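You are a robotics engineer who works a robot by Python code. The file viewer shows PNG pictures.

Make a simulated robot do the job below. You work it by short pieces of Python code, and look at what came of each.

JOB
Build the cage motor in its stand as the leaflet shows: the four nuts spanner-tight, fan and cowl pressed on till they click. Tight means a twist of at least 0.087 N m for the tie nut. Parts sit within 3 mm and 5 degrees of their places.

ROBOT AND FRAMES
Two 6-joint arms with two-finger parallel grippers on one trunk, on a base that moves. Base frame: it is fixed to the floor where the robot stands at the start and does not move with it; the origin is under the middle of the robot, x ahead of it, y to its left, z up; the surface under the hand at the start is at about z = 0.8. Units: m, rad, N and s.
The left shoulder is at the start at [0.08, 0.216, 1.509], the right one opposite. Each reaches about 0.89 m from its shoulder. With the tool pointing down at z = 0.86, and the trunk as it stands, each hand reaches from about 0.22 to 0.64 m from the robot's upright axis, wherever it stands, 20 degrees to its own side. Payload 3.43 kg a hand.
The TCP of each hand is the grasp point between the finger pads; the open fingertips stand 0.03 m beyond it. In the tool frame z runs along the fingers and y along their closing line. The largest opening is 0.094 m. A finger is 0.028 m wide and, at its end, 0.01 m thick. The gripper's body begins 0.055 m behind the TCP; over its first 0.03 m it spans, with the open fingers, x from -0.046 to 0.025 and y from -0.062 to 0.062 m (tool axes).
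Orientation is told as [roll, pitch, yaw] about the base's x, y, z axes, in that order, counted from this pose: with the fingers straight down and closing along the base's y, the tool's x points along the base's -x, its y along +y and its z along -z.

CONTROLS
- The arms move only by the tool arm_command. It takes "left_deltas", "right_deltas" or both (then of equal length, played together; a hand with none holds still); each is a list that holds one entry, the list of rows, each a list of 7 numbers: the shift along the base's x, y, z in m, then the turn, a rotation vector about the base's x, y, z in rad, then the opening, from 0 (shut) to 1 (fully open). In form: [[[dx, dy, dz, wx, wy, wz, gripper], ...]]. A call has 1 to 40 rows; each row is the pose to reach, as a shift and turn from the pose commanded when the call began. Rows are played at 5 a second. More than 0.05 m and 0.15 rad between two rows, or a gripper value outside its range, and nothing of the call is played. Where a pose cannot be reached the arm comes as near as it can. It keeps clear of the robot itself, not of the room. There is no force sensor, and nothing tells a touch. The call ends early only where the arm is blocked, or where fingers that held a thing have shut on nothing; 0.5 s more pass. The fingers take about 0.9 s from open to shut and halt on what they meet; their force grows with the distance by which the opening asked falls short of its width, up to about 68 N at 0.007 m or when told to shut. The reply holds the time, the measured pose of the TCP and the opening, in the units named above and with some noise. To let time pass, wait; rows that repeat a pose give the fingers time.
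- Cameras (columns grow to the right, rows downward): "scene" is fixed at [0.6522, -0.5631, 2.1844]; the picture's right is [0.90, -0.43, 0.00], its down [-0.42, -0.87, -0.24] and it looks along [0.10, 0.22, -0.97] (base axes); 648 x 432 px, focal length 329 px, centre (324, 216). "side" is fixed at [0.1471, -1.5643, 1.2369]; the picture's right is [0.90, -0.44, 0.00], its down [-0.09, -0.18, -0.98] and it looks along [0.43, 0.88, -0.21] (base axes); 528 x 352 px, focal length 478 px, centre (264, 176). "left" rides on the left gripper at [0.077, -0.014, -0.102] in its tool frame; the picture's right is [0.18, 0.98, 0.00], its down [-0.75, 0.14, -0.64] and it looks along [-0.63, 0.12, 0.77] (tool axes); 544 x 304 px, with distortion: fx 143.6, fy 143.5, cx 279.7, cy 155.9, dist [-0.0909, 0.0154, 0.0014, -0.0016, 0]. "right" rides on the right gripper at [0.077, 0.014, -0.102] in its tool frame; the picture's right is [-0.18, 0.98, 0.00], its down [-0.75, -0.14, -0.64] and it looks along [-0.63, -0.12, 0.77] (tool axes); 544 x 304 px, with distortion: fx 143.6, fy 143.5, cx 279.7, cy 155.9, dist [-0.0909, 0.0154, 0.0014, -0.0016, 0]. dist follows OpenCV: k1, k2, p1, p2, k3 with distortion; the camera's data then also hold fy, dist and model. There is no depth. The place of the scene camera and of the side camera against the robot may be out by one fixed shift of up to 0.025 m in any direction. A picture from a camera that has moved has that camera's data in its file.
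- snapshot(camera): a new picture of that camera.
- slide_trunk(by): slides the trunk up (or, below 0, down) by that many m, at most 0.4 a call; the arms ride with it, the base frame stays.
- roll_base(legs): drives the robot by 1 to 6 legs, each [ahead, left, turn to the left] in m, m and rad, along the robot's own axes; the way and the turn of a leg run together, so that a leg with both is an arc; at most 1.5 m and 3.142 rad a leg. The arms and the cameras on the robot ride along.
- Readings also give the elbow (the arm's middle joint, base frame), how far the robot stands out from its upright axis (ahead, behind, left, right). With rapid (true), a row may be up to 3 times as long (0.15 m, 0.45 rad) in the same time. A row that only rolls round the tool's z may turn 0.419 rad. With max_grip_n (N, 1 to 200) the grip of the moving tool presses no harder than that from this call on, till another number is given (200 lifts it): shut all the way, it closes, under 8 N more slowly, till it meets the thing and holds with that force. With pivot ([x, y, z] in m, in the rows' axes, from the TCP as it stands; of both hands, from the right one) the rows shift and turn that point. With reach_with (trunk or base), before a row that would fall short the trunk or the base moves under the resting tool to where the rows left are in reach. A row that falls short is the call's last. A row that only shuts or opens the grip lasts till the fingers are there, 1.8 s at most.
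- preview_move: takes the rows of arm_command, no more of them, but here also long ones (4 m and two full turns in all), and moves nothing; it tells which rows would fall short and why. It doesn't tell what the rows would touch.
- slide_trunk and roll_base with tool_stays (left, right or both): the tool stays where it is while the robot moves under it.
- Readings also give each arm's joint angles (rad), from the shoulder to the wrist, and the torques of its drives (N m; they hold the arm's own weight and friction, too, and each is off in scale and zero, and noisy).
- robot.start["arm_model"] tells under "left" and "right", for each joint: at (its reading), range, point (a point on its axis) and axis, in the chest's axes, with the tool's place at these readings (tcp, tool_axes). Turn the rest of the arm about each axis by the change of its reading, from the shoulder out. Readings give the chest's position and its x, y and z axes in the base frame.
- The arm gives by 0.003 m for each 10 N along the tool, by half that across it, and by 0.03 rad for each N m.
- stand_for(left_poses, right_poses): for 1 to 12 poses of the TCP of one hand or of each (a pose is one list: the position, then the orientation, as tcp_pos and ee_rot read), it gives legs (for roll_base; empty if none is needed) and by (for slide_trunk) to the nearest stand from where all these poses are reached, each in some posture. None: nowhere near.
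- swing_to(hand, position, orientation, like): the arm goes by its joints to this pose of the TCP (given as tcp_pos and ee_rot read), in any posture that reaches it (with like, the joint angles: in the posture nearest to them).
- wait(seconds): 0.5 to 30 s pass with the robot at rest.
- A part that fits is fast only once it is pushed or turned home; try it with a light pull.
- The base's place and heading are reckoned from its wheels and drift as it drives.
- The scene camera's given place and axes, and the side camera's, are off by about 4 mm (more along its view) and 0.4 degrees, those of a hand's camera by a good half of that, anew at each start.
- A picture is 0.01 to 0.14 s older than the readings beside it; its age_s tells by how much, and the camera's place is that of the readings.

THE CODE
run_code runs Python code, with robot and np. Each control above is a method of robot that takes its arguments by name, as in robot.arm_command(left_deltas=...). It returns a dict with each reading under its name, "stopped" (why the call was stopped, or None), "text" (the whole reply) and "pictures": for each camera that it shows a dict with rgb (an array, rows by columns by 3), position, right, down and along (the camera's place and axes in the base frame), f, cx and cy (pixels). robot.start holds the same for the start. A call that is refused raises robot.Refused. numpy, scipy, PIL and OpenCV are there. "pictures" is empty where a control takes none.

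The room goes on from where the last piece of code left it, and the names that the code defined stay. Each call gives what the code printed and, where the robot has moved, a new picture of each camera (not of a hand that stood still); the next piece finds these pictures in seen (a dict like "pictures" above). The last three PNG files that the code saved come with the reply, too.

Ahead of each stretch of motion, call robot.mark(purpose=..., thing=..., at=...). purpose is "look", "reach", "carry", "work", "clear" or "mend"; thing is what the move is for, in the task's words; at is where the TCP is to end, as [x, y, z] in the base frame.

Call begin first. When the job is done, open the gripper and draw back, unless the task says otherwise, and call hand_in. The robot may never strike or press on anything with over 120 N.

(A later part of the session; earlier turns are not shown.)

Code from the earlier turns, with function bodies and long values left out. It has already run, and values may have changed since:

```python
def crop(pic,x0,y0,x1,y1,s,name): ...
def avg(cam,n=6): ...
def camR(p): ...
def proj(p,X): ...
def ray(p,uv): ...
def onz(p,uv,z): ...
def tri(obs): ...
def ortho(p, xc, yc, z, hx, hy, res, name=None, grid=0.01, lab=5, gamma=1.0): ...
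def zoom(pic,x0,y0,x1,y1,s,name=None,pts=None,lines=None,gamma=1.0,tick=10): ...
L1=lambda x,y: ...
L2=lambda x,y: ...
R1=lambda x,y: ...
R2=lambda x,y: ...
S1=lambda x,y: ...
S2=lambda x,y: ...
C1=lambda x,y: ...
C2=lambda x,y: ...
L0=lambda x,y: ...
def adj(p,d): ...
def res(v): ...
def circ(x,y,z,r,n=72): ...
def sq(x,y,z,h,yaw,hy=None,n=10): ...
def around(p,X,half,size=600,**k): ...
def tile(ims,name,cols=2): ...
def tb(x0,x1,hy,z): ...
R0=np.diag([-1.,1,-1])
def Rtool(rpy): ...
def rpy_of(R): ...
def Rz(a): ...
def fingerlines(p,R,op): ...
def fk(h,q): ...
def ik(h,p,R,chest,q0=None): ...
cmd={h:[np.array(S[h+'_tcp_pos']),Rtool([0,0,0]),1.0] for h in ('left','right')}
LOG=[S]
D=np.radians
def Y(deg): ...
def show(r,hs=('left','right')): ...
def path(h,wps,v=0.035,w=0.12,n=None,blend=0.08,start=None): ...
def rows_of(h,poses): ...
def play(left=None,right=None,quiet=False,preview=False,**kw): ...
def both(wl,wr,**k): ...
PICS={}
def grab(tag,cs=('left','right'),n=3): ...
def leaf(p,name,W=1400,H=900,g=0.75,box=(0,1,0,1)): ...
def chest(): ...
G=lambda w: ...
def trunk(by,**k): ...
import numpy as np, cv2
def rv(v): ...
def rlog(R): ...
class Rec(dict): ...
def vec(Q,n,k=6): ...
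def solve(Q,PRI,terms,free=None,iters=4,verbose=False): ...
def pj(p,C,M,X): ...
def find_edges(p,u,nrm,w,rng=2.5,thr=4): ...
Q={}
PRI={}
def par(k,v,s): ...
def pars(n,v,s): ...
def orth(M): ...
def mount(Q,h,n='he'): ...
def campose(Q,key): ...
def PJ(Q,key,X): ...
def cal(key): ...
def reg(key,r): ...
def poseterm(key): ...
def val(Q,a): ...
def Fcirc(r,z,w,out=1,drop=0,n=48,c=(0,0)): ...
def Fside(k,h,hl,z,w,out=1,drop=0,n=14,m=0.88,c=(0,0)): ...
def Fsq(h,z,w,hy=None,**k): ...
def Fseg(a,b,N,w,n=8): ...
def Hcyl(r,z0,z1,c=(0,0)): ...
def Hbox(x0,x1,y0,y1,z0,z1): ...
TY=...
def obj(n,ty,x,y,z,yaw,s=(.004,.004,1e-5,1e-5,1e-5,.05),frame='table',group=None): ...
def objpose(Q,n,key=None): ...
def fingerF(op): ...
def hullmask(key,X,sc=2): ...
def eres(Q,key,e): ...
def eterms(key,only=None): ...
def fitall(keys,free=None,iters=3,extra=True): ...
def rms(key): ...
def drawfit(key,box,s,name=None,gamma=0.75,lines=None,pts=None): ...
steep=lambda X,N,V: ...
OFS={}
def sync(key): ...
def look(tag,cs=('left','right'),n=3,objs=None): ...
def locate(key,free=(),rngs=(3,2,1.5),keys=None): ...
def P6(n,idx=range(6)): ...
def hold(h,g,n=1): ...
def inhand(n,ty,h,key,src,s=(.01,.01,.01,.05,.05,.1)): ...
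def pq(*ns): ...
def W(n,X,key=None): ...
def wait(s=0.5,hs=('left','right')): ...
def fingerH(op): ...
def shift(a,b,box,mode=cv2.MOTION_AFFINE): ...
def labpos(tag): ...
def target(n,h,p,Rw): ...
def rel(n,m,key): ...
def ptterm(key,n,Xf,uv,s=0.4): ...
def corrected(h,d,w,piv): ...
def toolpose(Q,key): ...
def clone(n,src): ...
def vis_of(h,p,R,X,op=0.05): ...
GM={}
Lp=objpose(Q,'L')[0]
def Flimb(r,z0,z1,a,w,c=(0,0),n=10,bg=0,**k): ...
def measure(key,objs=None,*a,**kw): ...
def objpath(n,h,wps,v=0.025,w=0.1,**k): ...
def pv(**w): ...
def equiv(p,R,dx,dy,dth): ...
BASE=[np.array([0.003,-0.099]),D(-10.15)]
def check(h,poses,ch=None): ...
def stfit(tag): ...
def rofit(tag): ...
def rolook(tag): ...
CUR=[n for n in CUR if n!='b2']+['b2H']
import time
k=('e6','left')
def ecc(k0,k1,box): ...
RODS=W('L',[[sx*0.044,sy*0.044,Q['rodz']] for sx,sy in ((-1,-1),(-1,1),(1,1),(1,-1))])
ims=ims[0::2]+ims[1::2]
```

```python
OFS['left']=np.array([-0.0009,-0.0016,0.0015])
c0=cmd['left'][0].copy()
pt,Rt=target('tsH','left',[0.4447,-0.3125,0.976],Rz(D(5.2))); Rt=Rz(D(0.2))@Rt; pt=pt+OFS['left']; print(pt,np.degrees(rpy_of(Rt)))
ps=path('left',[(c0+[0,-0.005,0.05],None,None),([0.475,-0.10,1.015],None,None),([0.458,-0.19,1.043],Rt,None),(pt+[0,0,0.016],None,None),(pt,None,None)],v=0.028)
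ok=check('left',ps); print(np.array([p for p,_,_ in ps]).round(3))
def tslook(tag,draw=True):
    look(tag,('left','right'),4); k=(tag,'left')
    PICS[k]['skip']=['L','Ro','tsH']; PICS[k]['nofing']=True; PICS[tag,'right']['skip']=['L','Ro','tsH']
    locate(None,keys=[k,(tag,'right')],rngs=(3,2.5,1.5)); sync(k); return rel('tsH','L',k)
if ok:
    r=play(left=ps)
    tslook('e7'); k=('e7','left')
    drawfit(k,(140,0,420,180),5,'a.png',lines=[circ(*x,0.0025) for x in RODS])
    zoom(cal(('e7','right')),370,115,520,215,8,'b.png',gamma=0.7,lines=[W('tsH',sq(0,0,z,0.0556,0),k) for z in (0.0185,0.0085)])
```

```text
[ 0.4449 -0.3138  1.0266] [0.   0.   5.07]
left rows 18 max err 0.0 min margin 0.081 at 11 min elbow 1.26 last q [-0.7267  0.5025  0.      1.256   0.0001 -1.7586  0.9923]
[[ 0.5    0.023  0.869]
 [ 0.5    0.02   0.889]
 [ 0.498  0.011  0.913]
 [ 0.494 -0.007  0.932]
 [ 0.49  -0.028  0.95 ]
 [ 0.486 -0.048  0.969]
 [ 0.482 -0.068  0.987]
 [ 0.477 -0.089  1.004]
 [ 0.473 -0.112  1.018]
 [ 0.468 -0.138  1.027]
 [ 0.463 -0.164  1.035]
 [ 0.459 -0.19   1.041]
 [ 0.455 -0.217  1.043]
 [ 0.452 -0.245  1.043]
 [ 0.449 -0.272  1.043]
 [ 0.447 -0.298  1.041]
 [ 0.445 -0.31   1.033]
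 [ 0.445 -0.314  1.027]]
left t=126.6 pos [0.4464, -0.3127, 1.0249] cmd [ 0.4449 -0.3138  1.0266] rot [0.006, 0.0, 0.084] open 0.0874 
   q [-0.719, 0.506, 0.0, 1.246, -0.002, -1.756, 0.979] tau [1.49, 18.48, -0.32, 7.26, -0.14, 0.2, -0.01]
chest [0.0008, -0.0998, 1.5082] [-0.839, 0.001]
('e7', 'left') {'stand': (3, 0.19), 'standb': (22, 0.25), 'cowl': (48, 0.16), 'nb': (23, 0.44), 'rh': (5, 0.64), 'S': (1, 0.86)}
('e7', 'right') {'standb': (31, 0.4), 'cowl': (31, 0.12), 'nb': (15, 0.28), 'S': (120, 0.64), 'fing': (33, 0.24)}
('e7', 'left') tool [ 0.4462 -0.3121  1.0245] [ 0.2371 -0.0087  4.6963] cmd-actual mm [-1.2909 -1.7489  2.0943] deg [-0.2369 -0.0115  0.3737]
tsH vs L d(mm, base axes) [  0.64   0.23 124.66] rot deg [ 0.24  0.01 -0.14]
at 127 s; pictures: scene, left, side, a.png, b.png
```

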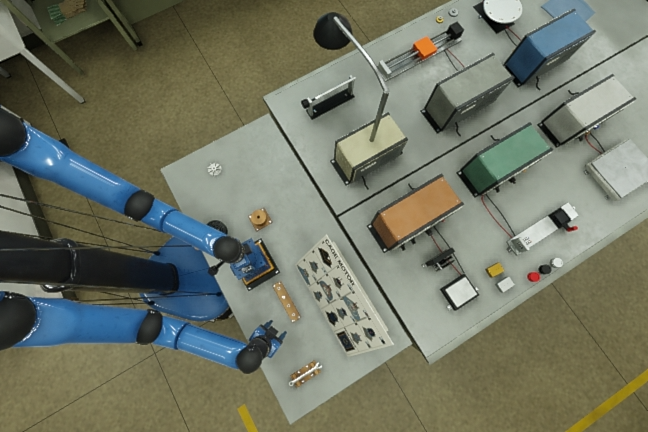

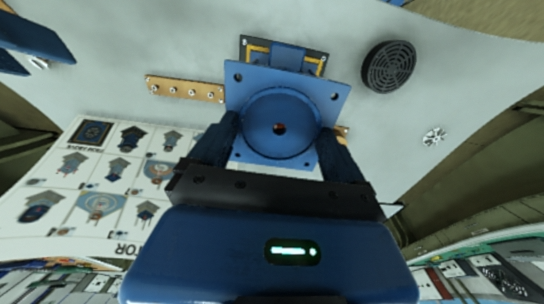

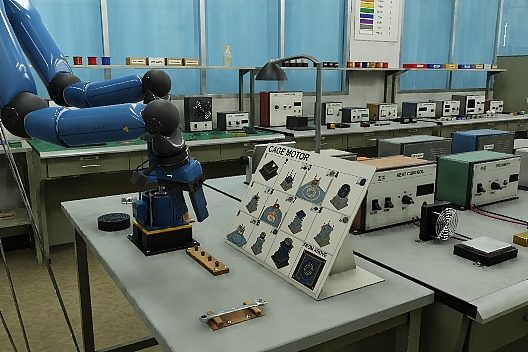

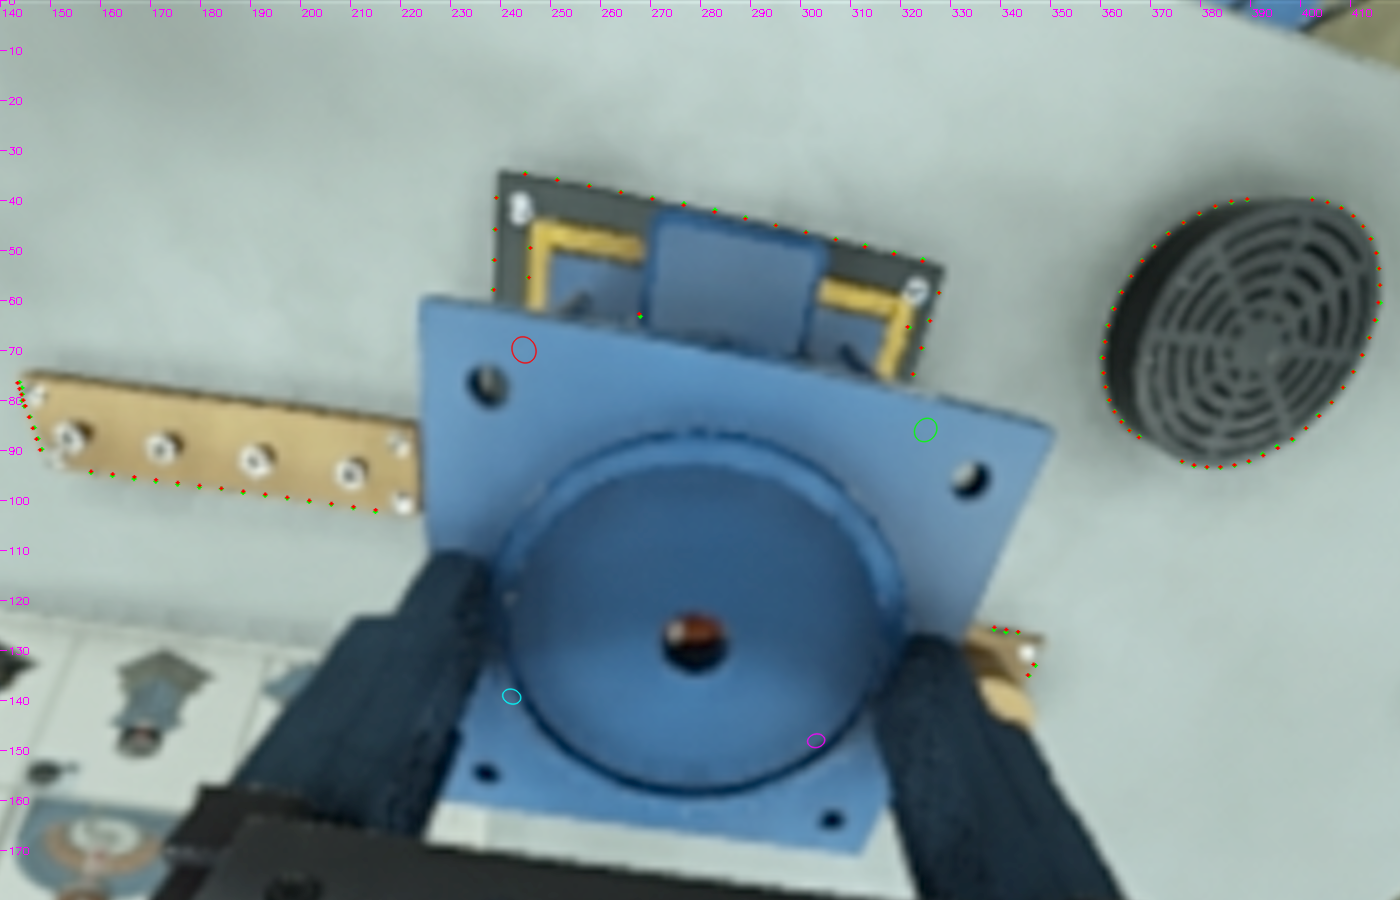

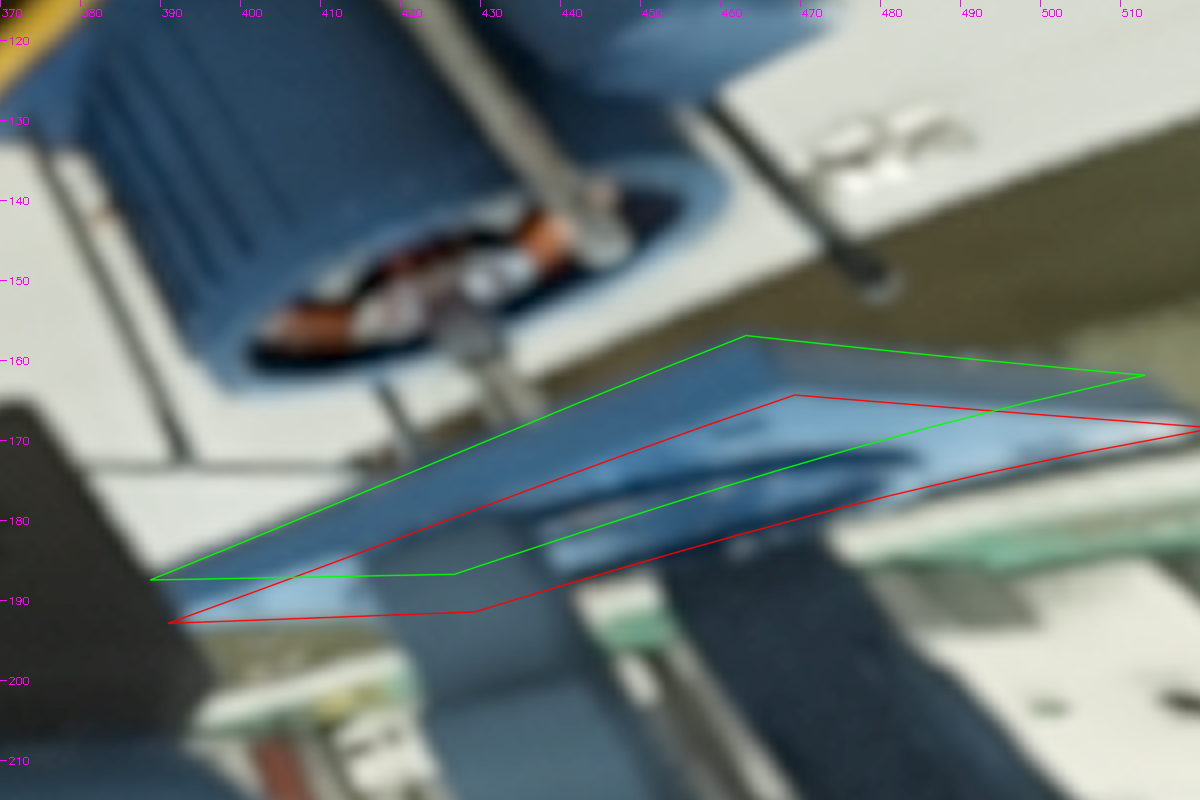

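```python
p=cmd['left'][0]+[-0.0006,0.0,-0.0205]; R=rv([D(-0.15),0,D(0.14)])@cmd['left'][1]
r=play(left=path('left',[(p,R,None)],v=0.007))
tslook('e8'); k=('e8','left')
def holes(k):
    ims=[]
    for j in range(4):
        sx,sy=((-1,-1),(-1,1),(1,1),(1,-1))[j]; X=W('tsH',[sx*.044,sy*.044,0.0185],k)
        ims.append(around(cal(k),X,8,size=350,gamma=0.7)); 
    for j in range(4):
        sx,sy=((-1,-1),(-1,1),(1,1),(1,-1))[j]; X=W('tsH',[sx*.044,sy*.044,0.0185],k)
        ims.append(around(cal(k),X,8,size=350,gamma=0.7,lines=[circ(*RODS[j],0.0025),circ(*X,0.0032),circ(*(X-[0,0,.01]),0.0032)]))
    tile(ims,'a.png',4)
    zoom(cal((k[0],'right')),370,105,520,205,8,'b.png',gamma=0.7,lines=[W('tsH',sq(0,0,z,0.0556,0),k) for z in (0.0185,0.0085)])
holes(k)
```

```text
left t=128.0 pos [0.4462, -0.3126, 1.0051] cmd [ 0.4443 -0.3138  1.0061] rot [-0.002, 0.004, 0.084] open 0.0874 
   q [-0.716, 0.503, 0.0, 1.192, 0.005, -1.695, 0.977] tau [0.91, 18.9, -0.63, 7.18, -0.28, 0.21, 0.0]
chest [0.0009, -0.0999, 1.5082] [-0.839, 0.001]
('e8', 'left') {'stand': (4, 0.48), 'standb': (20, 0.31), 'cowl': (48, 0.12), 'nb': (24, 0.41), 'rh': (6, 0.52)}
('e8', 'right') {'standb': (31, 0.38), 'cowl': (31, 0.14), 'nb': (16, 0.32), 'S': (97, 0.75), 'fing': (33, 0.27)}
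('e8', 'left') tool [ 0.4465 -0.3116  1.005 ] [-0.2371  0.265   4.6886] cmd-actual mm [-2.243  -2.1829  1.1383] deg [ 0.1091 -0.243   0.5212]
tsH vs L d(mm, base axes) [  0.79   0.24 105.13] rot deg [-0.26  0.24 -0.15]
at 128 s; pictures: scene, left, side, a.png, b.png
```

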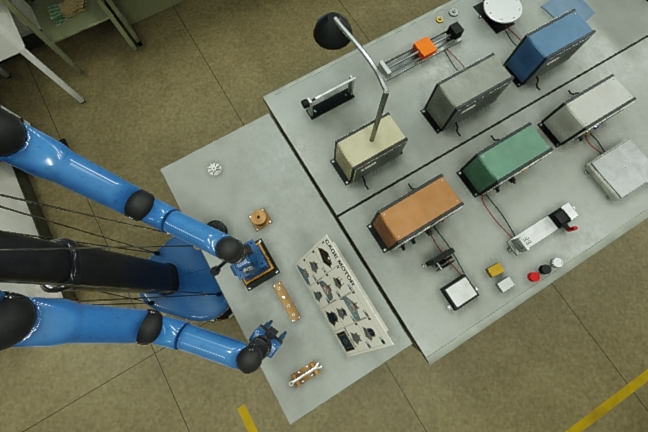

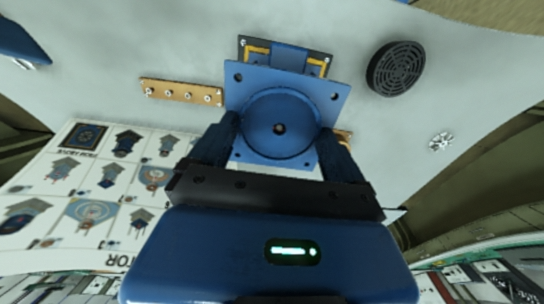

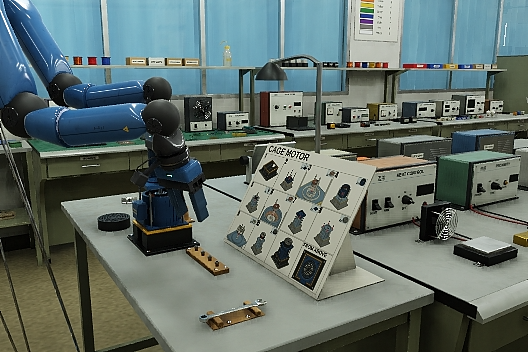

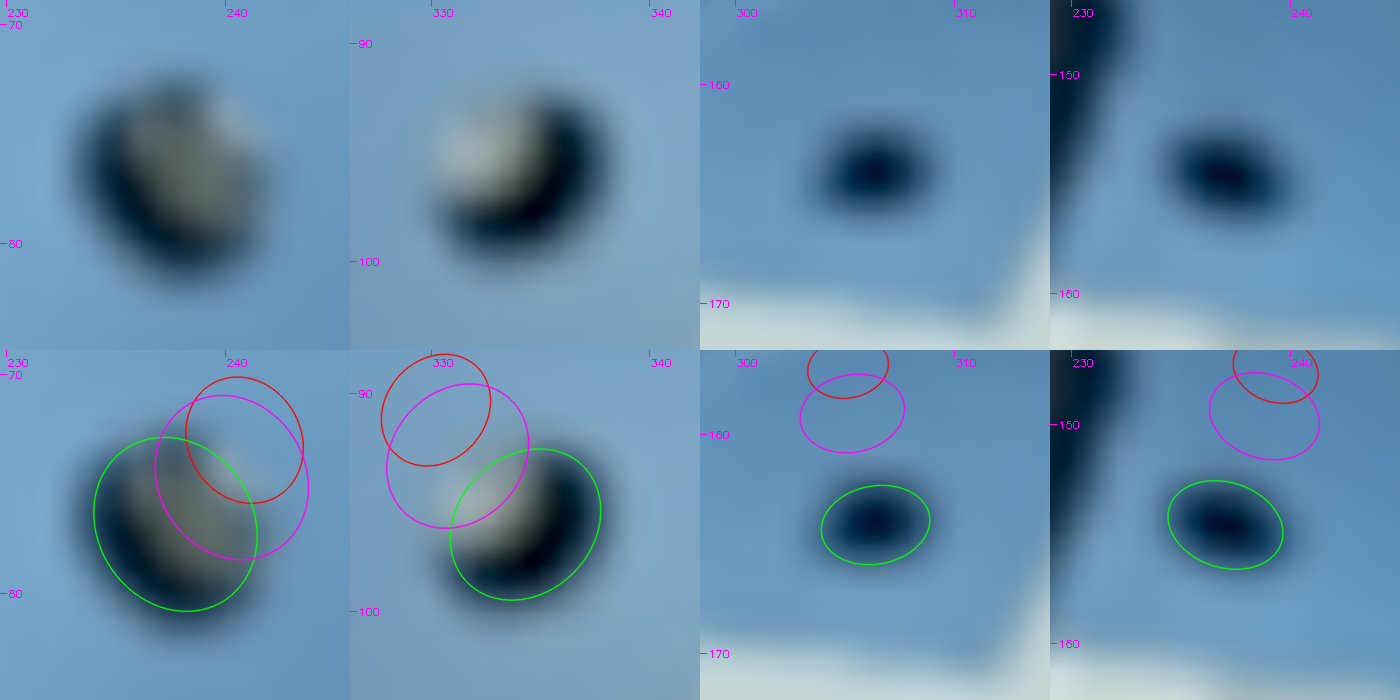

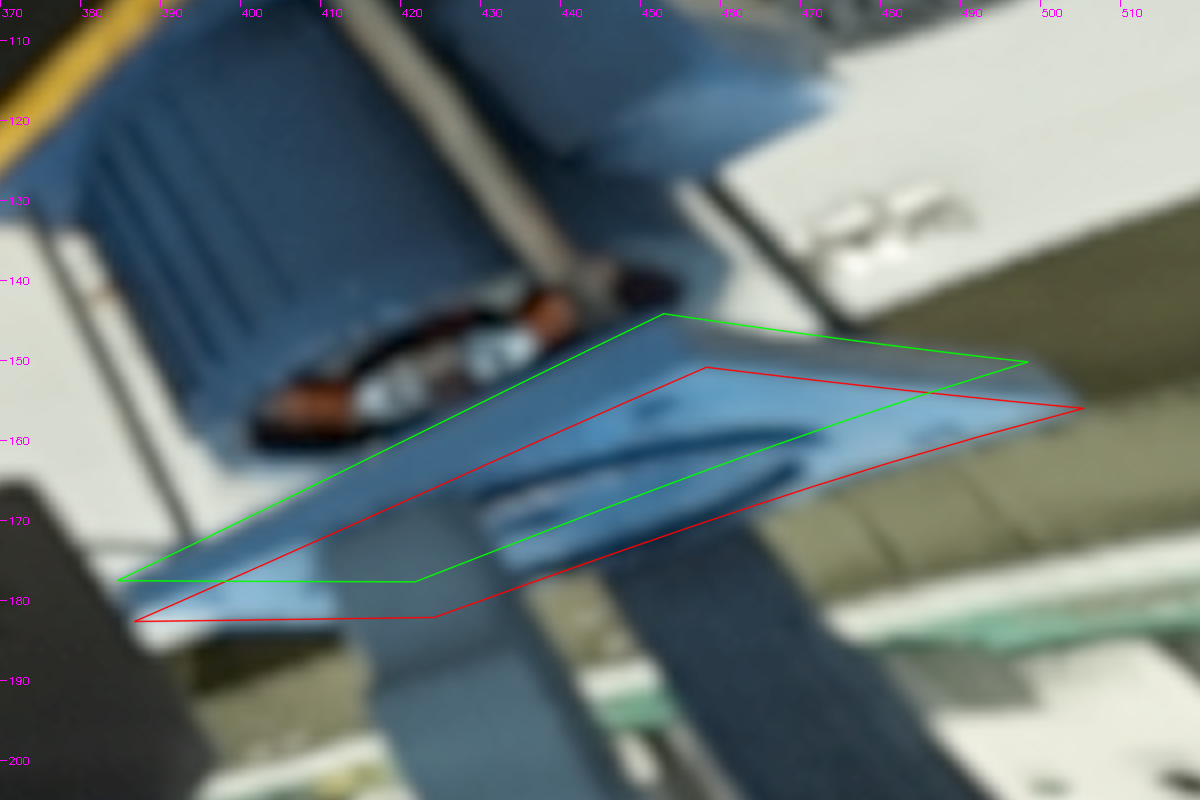

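```python
p=cmd['left'][0]+[-0.0007,-0.0001,0]; R=rv([0,0,D(0.1)])@cmd['left'][1]
r=play(left=path('left',[(p+[0,0,-0.001],R,None),(p+[0,0,-0.010],R,None)],v=0.004))
tslook('e9'); k=('e9','left'); holes(k)
```

```text
left t=129.2 pos [0.4447, -0.3131, 0.9955] cmd [ 0.4436 -0.3139  0.9961] rot [-0.001, 0.005, 0.093] open 0.0874 
   q [-0.717, 0.501, 0.0, 1.162, 0.005, -1.663, 0.988] tau [1.02, 18.87, -0.11, 7.58, -0.23, 0.24, 0.08]
chest [0.0009, -0.1, 1.5082] [-0.839, 0.001]
('e9', 'left') {'stand': (4, 0.22), 'standb': (20, 0.39), 'cowl': (48, 0.14), 'nb': (27, 0.34), 'rh': (5, 0.2), 'S': (1, 1.97)}
('e9', 'right') {'standb': (31, 0.4), 'cowl': (31, 0.12), 'nb': (16, 0.34), 'S': (60, 0.93), 'fing': (33, 0.24)}
('e9', 'left') tool [ 0.4448 -0.3123  0.9942] [-0.1818  0.2396  5.1894] cmd-actual mm [-1.1892 -1.6292  1.8703] deg [ 0.0529 -0.2223  0.1205]
tsH vs L d(mm, base axes) [-0.95 -0.38 94.39] rot deg [-0.2   0.22  0.35]
at 129 s; pictures: scene, left, side, a.png, b.png
```

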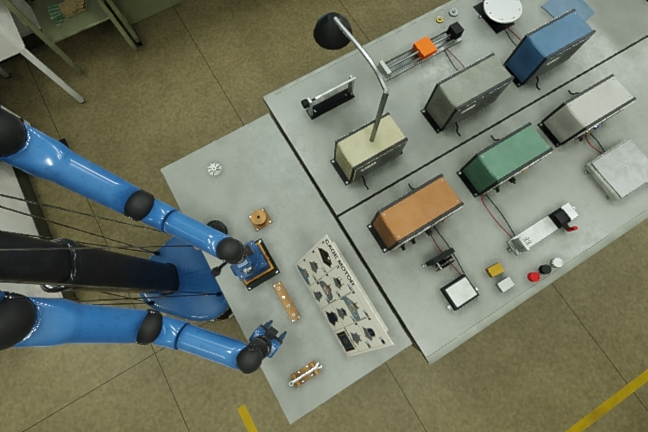

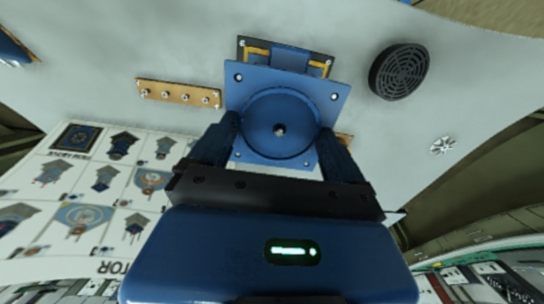

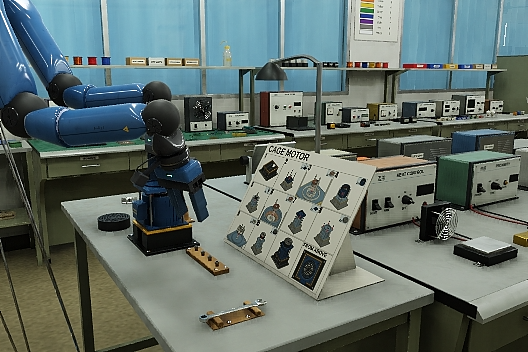

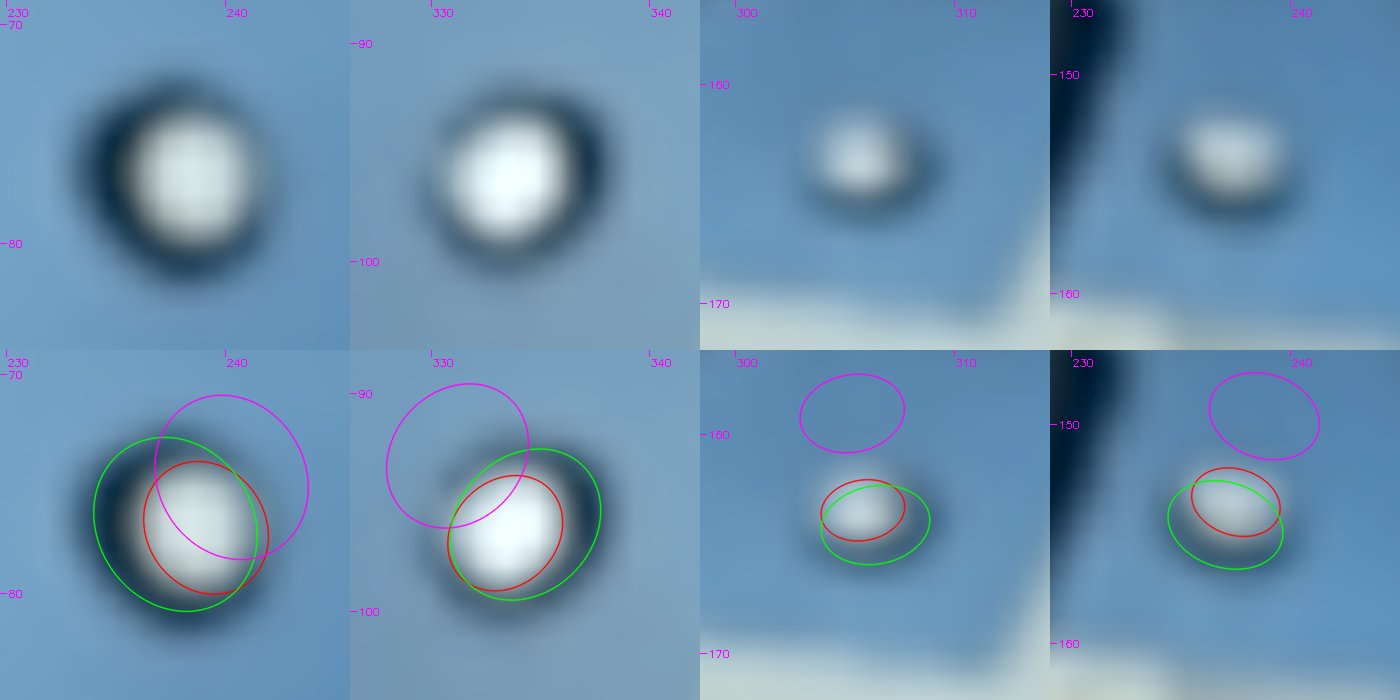

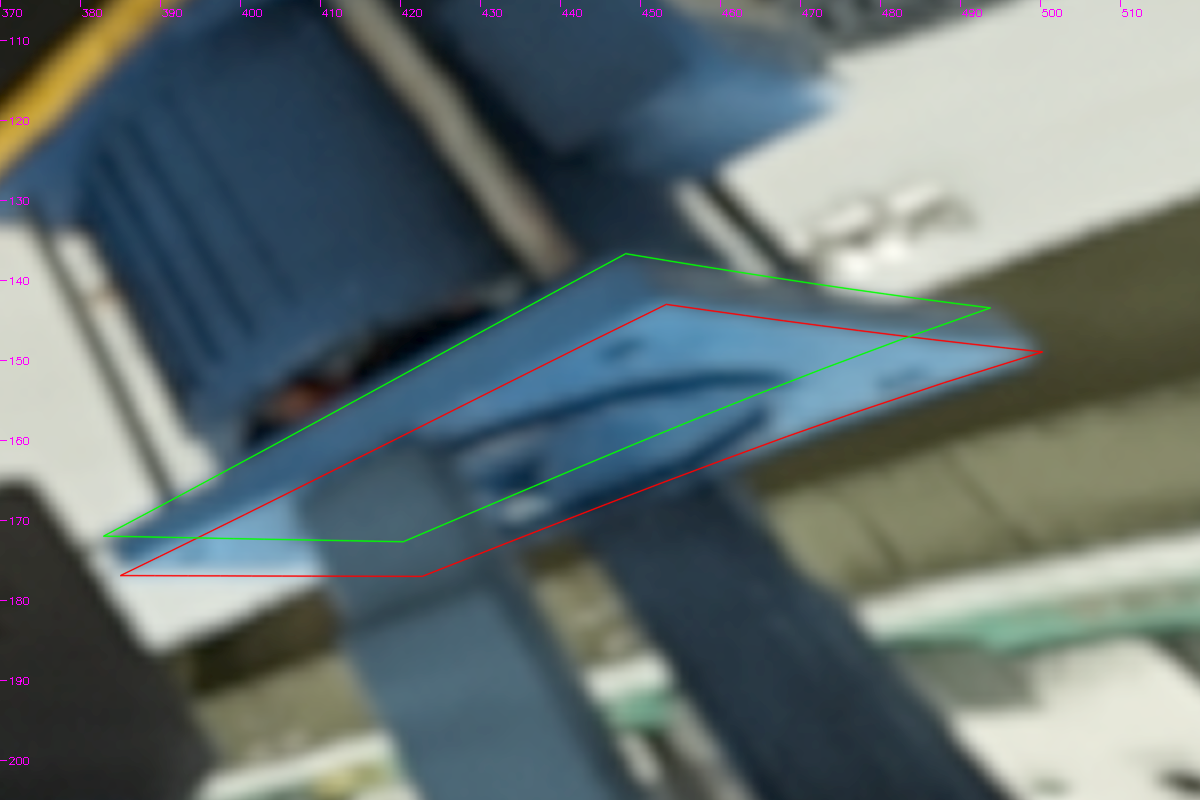

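```python
p=cmd['left'][0]+[0.0007,0.0003,0]
r=play(left=path('left',[(p+[0,0,-0.003],None,None),(p+[0,0,-0.0185],None,None)],v=0.004))
tslook('e10'); k=('e10','left'); holes(k)
print([ecc(('e6','left'),k,b) for b in [(218,52,232,68),(340,78,356,94),(255,84,300,98),(262,150,295,165)]])
```

```text
left t=130.9 pos [0.4452, -0.3108, 0.9802] cmd [ 0.4443 -0.3136  0.9776] rot [0.001, 0.005, 0.093] open 0.0874 
   q [-0.717, 0.51, 0.0, 1.101, 0.005, -1.613, 0.986] tau [1.28, 15.14, -0.49, 5.03, -0.56, 0.27, 0.06]
chest [-0.0009, -0.099, 1.5084] [-0.839, 0.001]
('e10', 'left') {'stand': (3, 0.11), 'standb': (18, 0.4), 'cowl': (48, 0.14), 'nb': (26, 0.44), 'rh': (5, 0.46), 'S': (1, 0.79)}
('e10', 'right') {'standb': (31, 0.23), 'cowl': (32, 0.11), 'nb': (14, 0.38), 'S': (23, 0.26), 'fing': (32, 0.27)}
('e10', 'left') tool [ 0.4457 -0.3121  0.9798] [-0.0868  0.2639  5.1953] cmd-actual mm [-1.4252 -1.4601 -2.2232] deg [-0.0394 -0.2552  0.1148]
tsH vs L d(mm, base axes) [-0.04 -0.17 79.99] rot deg [-0.11  0.26  0.36]
[array([-0.05,  1.84]), array([0.3 , 1.18]), array([0.08, 0.12]), array([-0.39,  0.18])]
at 131 s; pictures: scene, left, side, a.png, b.png
```

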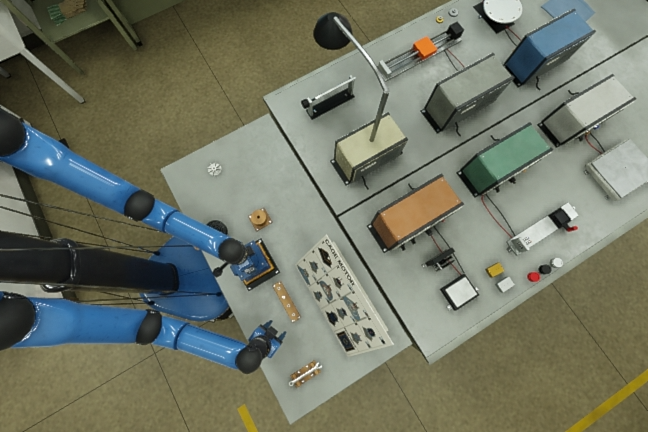

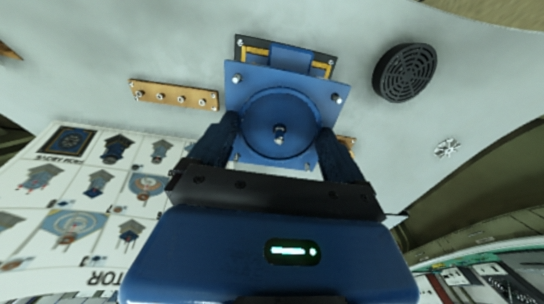

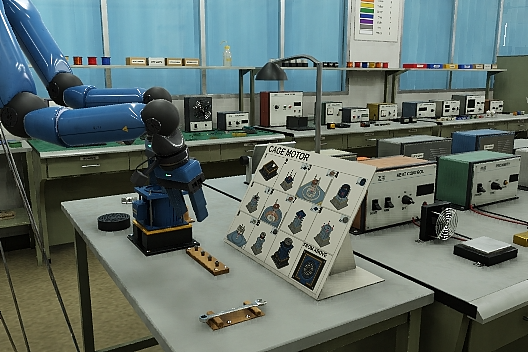

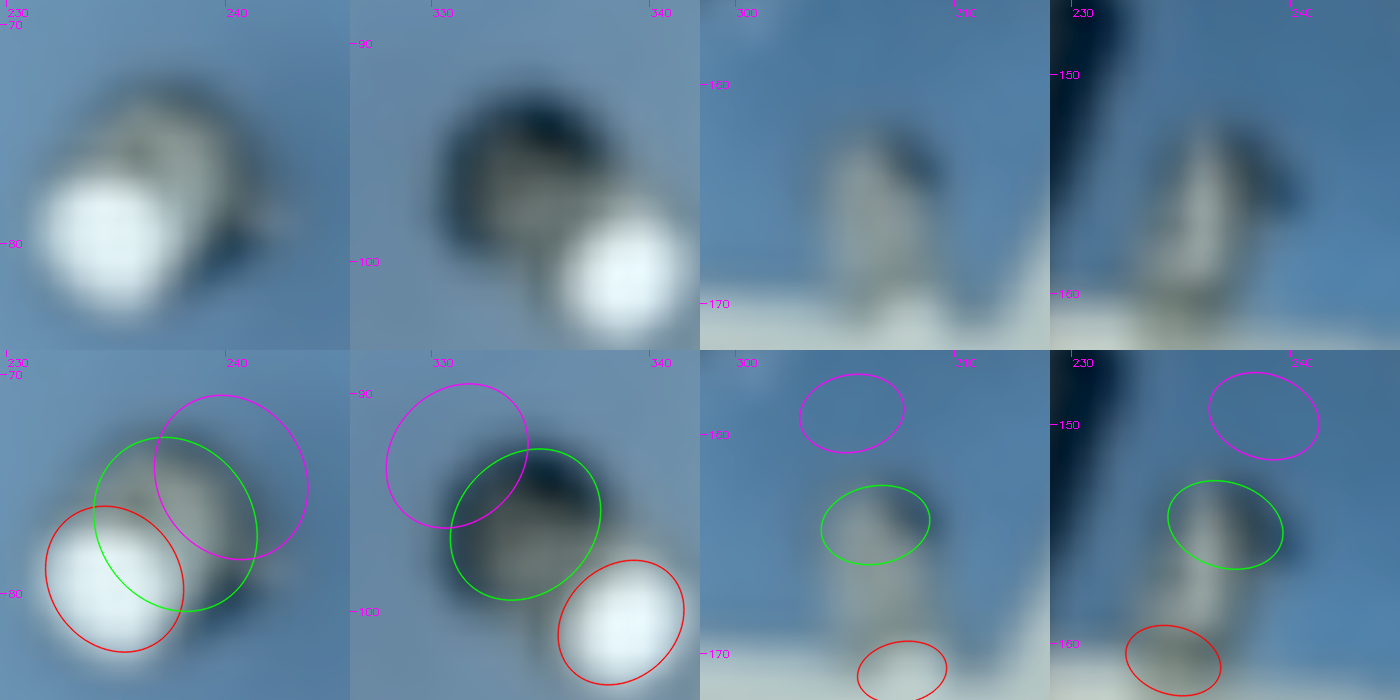

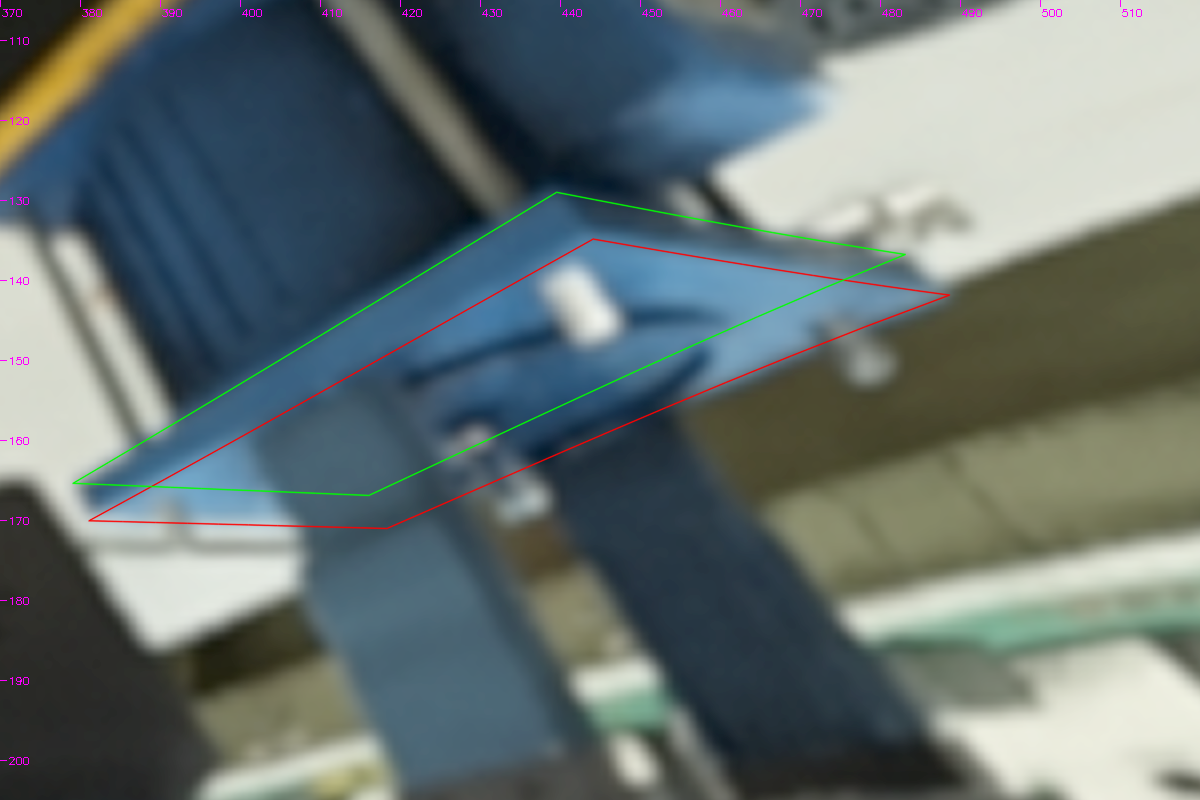

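```python
for h in cmd:
    m=robot.start['arm_model'][h]; print(h,[ (np.round(j['range'],2).tolist()) for j in (m['joints'] if 'joints' in m else m) if isinstance(j,dict)] )
def nearest(X,n=6):
    out=[]
    for k in PICS:
        if k[1] in cmd and 'T'+k[0]+k[1]+'0' in Q:
            p=cal(k); u=proj(p,np.array(X)); d=np.linalg.norm(p['position']-X)
            if 10<u[0]<534 and 6<u[1]<298 and GM[k[1]][int(u[1]*2),int(u[0]*2)]==0: out.append((round(d,3),k,u.round(),p['position'].round(3)))
    out=sorted(out,key=lambda o:o[0]); res_=[]
    for o in out:
        if all(np.linalg.norm(o[3]-q[3])>0.01 for q in res_): res_.append(o)
    return res_[:n]
ims=[]
for o in nearest([0.4995,-0.488,0.818],3): print(o); ims.append(around(cal(o[1]),[0.4995,-0.488,0.818],35,size=500,gamma=0.9))
for o in nearest([0.46,-0.787,0.82],3): print(o); ims.append(around(cal(o[1]),[0.46,-0.787,0.82],50,size=500,gamma=0.9))
tile(ims,'a.png',3)
sd_=avg('side',8); sc_=avg('scene',8)
tile([zoom(sd_,190,285,280,340,9),zoom(sc_,275,350,335,400,10),zoom(sd_,180,235,240,285,10)],'b.png',2)
```

```text
left []
right []
(np.float64(0.286), ('p3', 'right'), array([180., 155.]), array([ 0.369, -0.307,  0.996]))
(np.float64(0.291), ('b3', 'right'), array([182., 150.]), array([ 0.372, -0.308,  1.008]))
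(np.float64(0.306), ('s4', 'left'), array([168., 129.]), array([ 0.276, -0.344,  0.97 ]))
(np.float64(0.298), ('o2', 'right'), array([122.,  40.]), array([ 0.342, -0.629,  1.043]))
(np.float64(0.362), ('b2', 'right'), array([ 63., 183.]), array([ 0.346, -0.463,  0.935]))
(np.float64(0.369), ('b1', 'right'), array([ 84., 172.]), array([ 0.343, -0.464,  0.956]))
at 131 s; pictures: a.png, b.png
```

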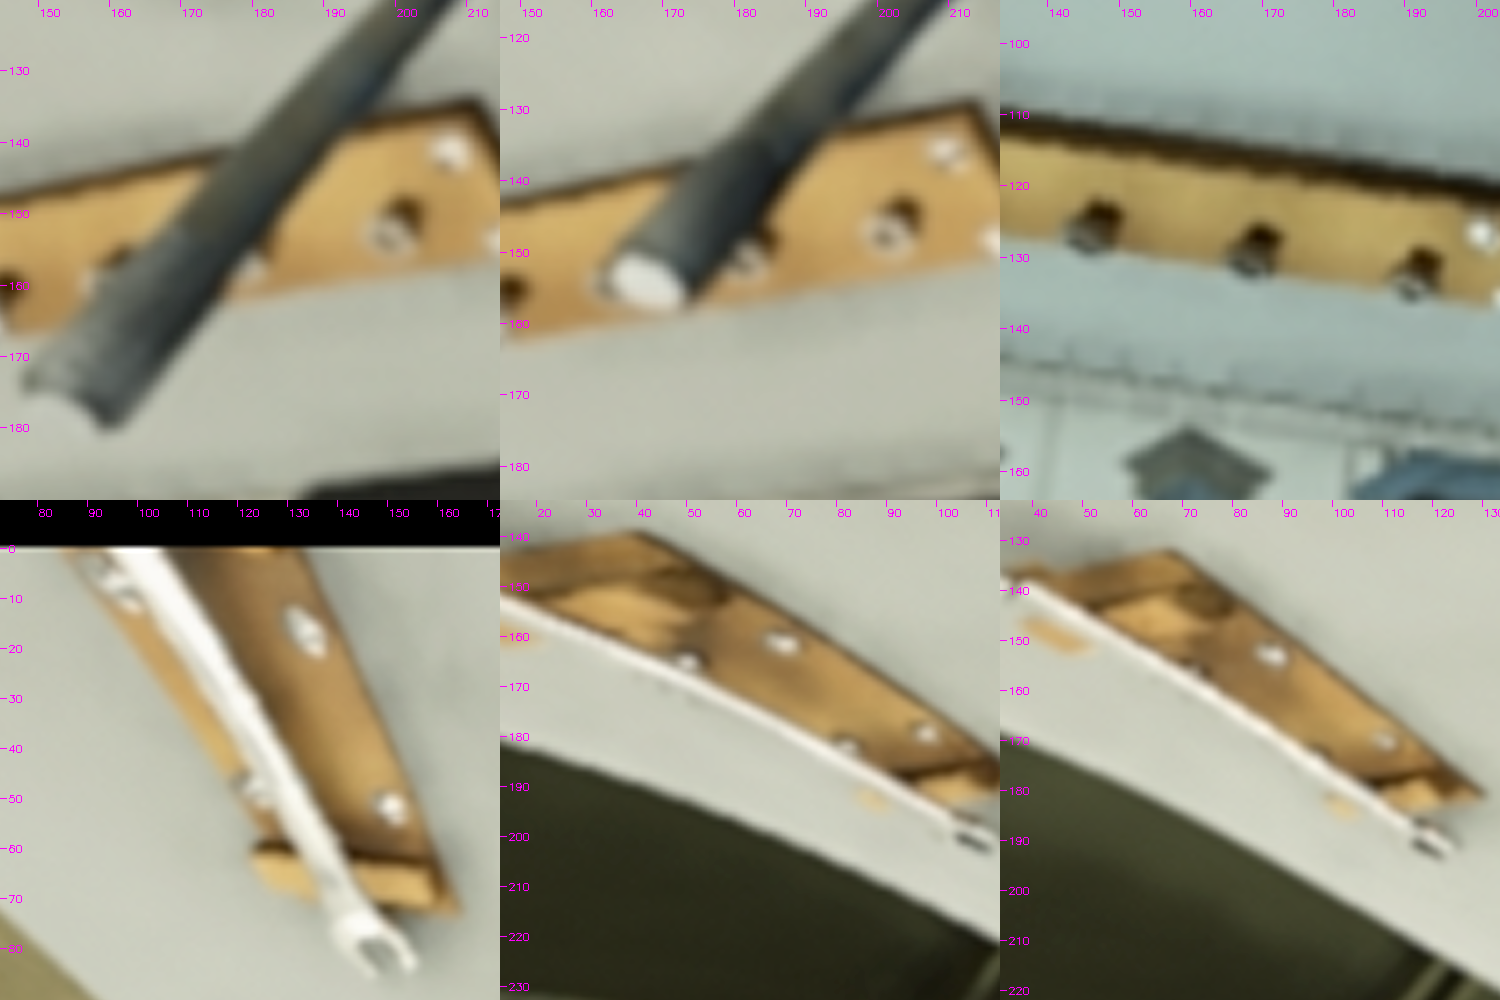

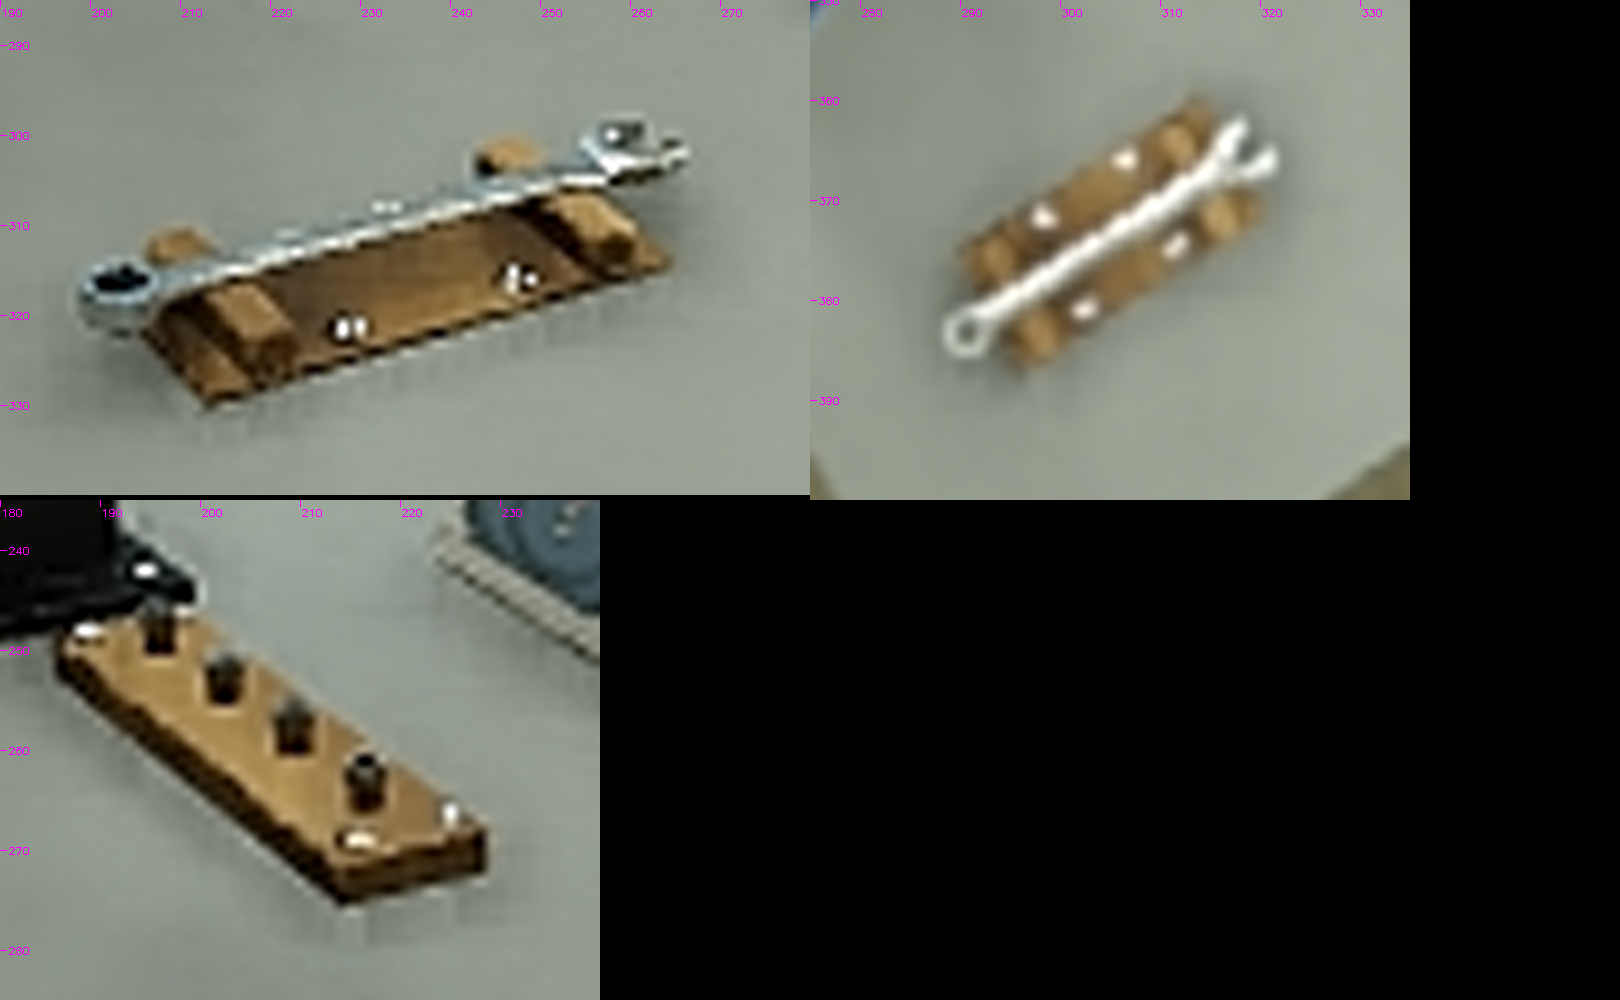

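```python
print(BASE); print({k:v for k,v in LOG[-1].items() if k not in ('pictures','text','cmd')})
# tool-down table: wrist angle and elbow angle against horizontal distance and height under the chest
def qdown(d,dz):
    q,e,m=ik('right',np.array([0.0797+d,-0.2155,dz]),Y(0),np.zeros(3),[0,0.3,0,1.2,0,-1.5,0]); return q,e
for dz in (-0.46,-0.48,-0.50,-0.52):
    print(dz,[ (d,round(qdown(d,dz)[0][5],2)) for d in (0.30,0.34,0.38,0.42,0.46,0.5)])
for dz in (-0.62,-0.64,-0.66,-0.675):
    print(dz,[ (d,round(qdown(d,dz)[0][3],2),qdown(d,dz)[1]) for d in (0.44,0.46,0.48,0.5,0.52)])
PR={'n1':(0.496,-0.448),'n4':(0.5065,-0.567),'sp':(0.475,-0.786),'r0':RODS[0][:2],'r1':RODS[1][:2],'r2':RODS[2][:2]}; PL={'fan':(0.443,0.161),'mot':Lp[:2],'cowl':(0.347,-0.114)}
for b in [(0.003,-0.099,-10.15),(-0.02,-0.33,0),(0.0,-0.33,0),(0.0,-0.35,3),(0.01,-0.36,5)]:
    R=Rz(D(b[2]))[:2,:2]; o=''
    for P_,s in ((PR,-1),(PL,1)):
        sh=np.array(b[:2])+R@[0.0797,s*0.2155]
        for n,x in P_.items(): v=R.T@(np.array(x)-sh); o+=' %s %.3f/%.2f'%(n,np.linalg.norm(v),-np.arctan2(v[1],v[0]))
    print(b,o)
sc=dict(sc_); 
ortho(sc_,0.1,-0.35,0.0,0.7,0.9,0.002,'a.png',grid=0.1,lab=2)
```

```text
[array([ 0.003, -0.099]), np.float64(-0.17715091907742445)]
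{'stopped': None, 't': 130.9, 'left_tcp_pos': [0.4452, -0.3108, 0.9802], 'left_ee_rot': [0.001, 0.005, 0.093], 'left_opening': 0.0874, 'left_joint angles': [-0.717, 0.51, 0.0, 1.101, 0.005, -1.613, 0.986], 'left_joint torques': [1.28, 15.14, -0.49, 5.03, -0.56, 0.27, 0.06], 'left_elbow': [0.2494, -0.0626, 1.21], 'right_tcp_pos': [0.4366, -0.5903, 0.975], 'right_ee_rot': [0.002, -0.351, 0.485], 'right_opening': 0.0523, 'right_joint angles': [0.55, 0.258, 0.0, 1.431, 0.328, -1.564, -1.196], 'right_joint torques': [-0.29, 13.96, 0.34, 10.02, 0.44, -0.01, -0.02], 'right_elbow': [0.1378, -0.4124, 1.1661], "left joints allow a turn about the tool's z of": [3.84, -1.92], 'trunk travel left (down, up)': [-0.839, 0.001], 'robot x, y, heading': [0.0017, -0.0952, -0.18], 'stands out': [0.557, 0.358, 0.361, 0.509], 'chest position': [-0.0009, -0.099, 1.5084], 'chest axes': [[0.9843, -0.1765, 0.0005], [0.1765, 0.9843, 0.0002], [-0.0006, -0.0001, 1.0]]}
-0.46 [(0.3, np.float64(-2.03)), (0.34, np.float64(-2.03)), (0.38, np.float64(-2.01)), (0.42, np.float64(-1.98)), (0.46, np.float64(-1.93)), (0.5, np.float64(-1.87))]
-0.48 [(0.3, np.float64(-1.97)), (0.34, np.float64(-1.96)), (0.38, np.float64(-1.95)), (0.42, np.float64(-1.92)), (0.46, np.float64(-1.87)), (0.5, np.float64(-1.81))]
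-0.5 [(0.3, np.float64(-1.9)), (0.34, np.float64(-1.9)), (0.38, np.float64(-1.89)), (0.42, np.float64(-1.86)), (0.46, np.float64(-1.81)), (0.5, np.float64(-1.75))]
-0.52 [(0.3, np.float64(-1.84)), (0.34, np.float64(-1.84)), (0.38, np.float64(-1.82)), (0.42, np.float64(-1.79)), (0.46, np.float64(-1.75)), (0.5, np.float64(-1.69))]
-0.62 [(0.44, np.float64(1.19), 0.0), (0.46, np.float64(1.09), 0.0), (0.48, np.float64(0.98), 0.0), (0.5, np.float64(0.85), 0.0), (0.52, np.float64(0.69), 0.0)]
-0.64 [(0.44, np.float64(1.1), 0.0), (0.46, np.float64(0.99), 0.0), (0.48, np.float64(0.87), 0.0), (0.5, np.float64(0.72), 0.0), (0.52, np.float64(0.48), 0.0)]
-0.66 [(0.44, np.float64(1.0), 0.0), (0.46, np.float64(0.88), 0.0), (0.48, np.float64(0.73), 0.0), (0.5, np.float64(0.52), 0.0), (0.52, np.float64(0.22), 0.0063)]
-0.675 [(0.44, np.float64(0.91), 0.0), (0.46, np.float64(0.77), 0.0), (0.48, np.float64(0.59), 0.0), (0.5, np.float64(0.22), 0.0021), (0.52, np.float64(0.22), 0.0153)]
(0.003, -0.099, -10.15)  n1 0.469/0.09 n4 0.522/0.30 sp 0.631/0.64 r0 0.363/-0.08 r1 0.357/-0.33 r2 0.445/-0.31 fan 0.329/-0.37 mot 0.524/0.73 cowl 0.312/0.58
(-0.02, -0.33, 0)  n1 0.447/-0.22 n4 0.447/0.05 sp 0.480/0.52 r0 0.392/-0.49 r1 0.434/-0.68 r2 0.509/-0.58 fan 0.472/-0.62 mot 0.433/0.48 cowl 0.287/-0.00
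(0.0, -0.33, 0)  n1 0.428/-0.23 n4 0.427/0.05 sp 0.463/0.55 r0 0.374/-0.52 r1 0.418/-0.71 r2 0.493/-0.61 fan 0.456/-0.65 mot 0.415/0.50 cowl 0.267/-0.00
(0.0, -0.35, 3)  n1 0.421/-0.22 n4 0.416/0.07 sp 0.445/0.58 r0 0.373/-0.52 r1 0.420/-0.70 r2 0.493/-0.59 fan 0.475/-0.61 mot 0.418/0.50 cowl 0.279/-0.01
(0.01, -0.36, 5)  n1 0.406/-0.21 n4 0.398/0.09 sp 0.427/0.62 r0 0.362/-0.52 r1 0.413/-0.71 r2 0.483/-0.59 fan 0.478/-0.59 mot 0.412/0.52 cowl 0.277/-0.00
at 131 s; pictures: a.png
```

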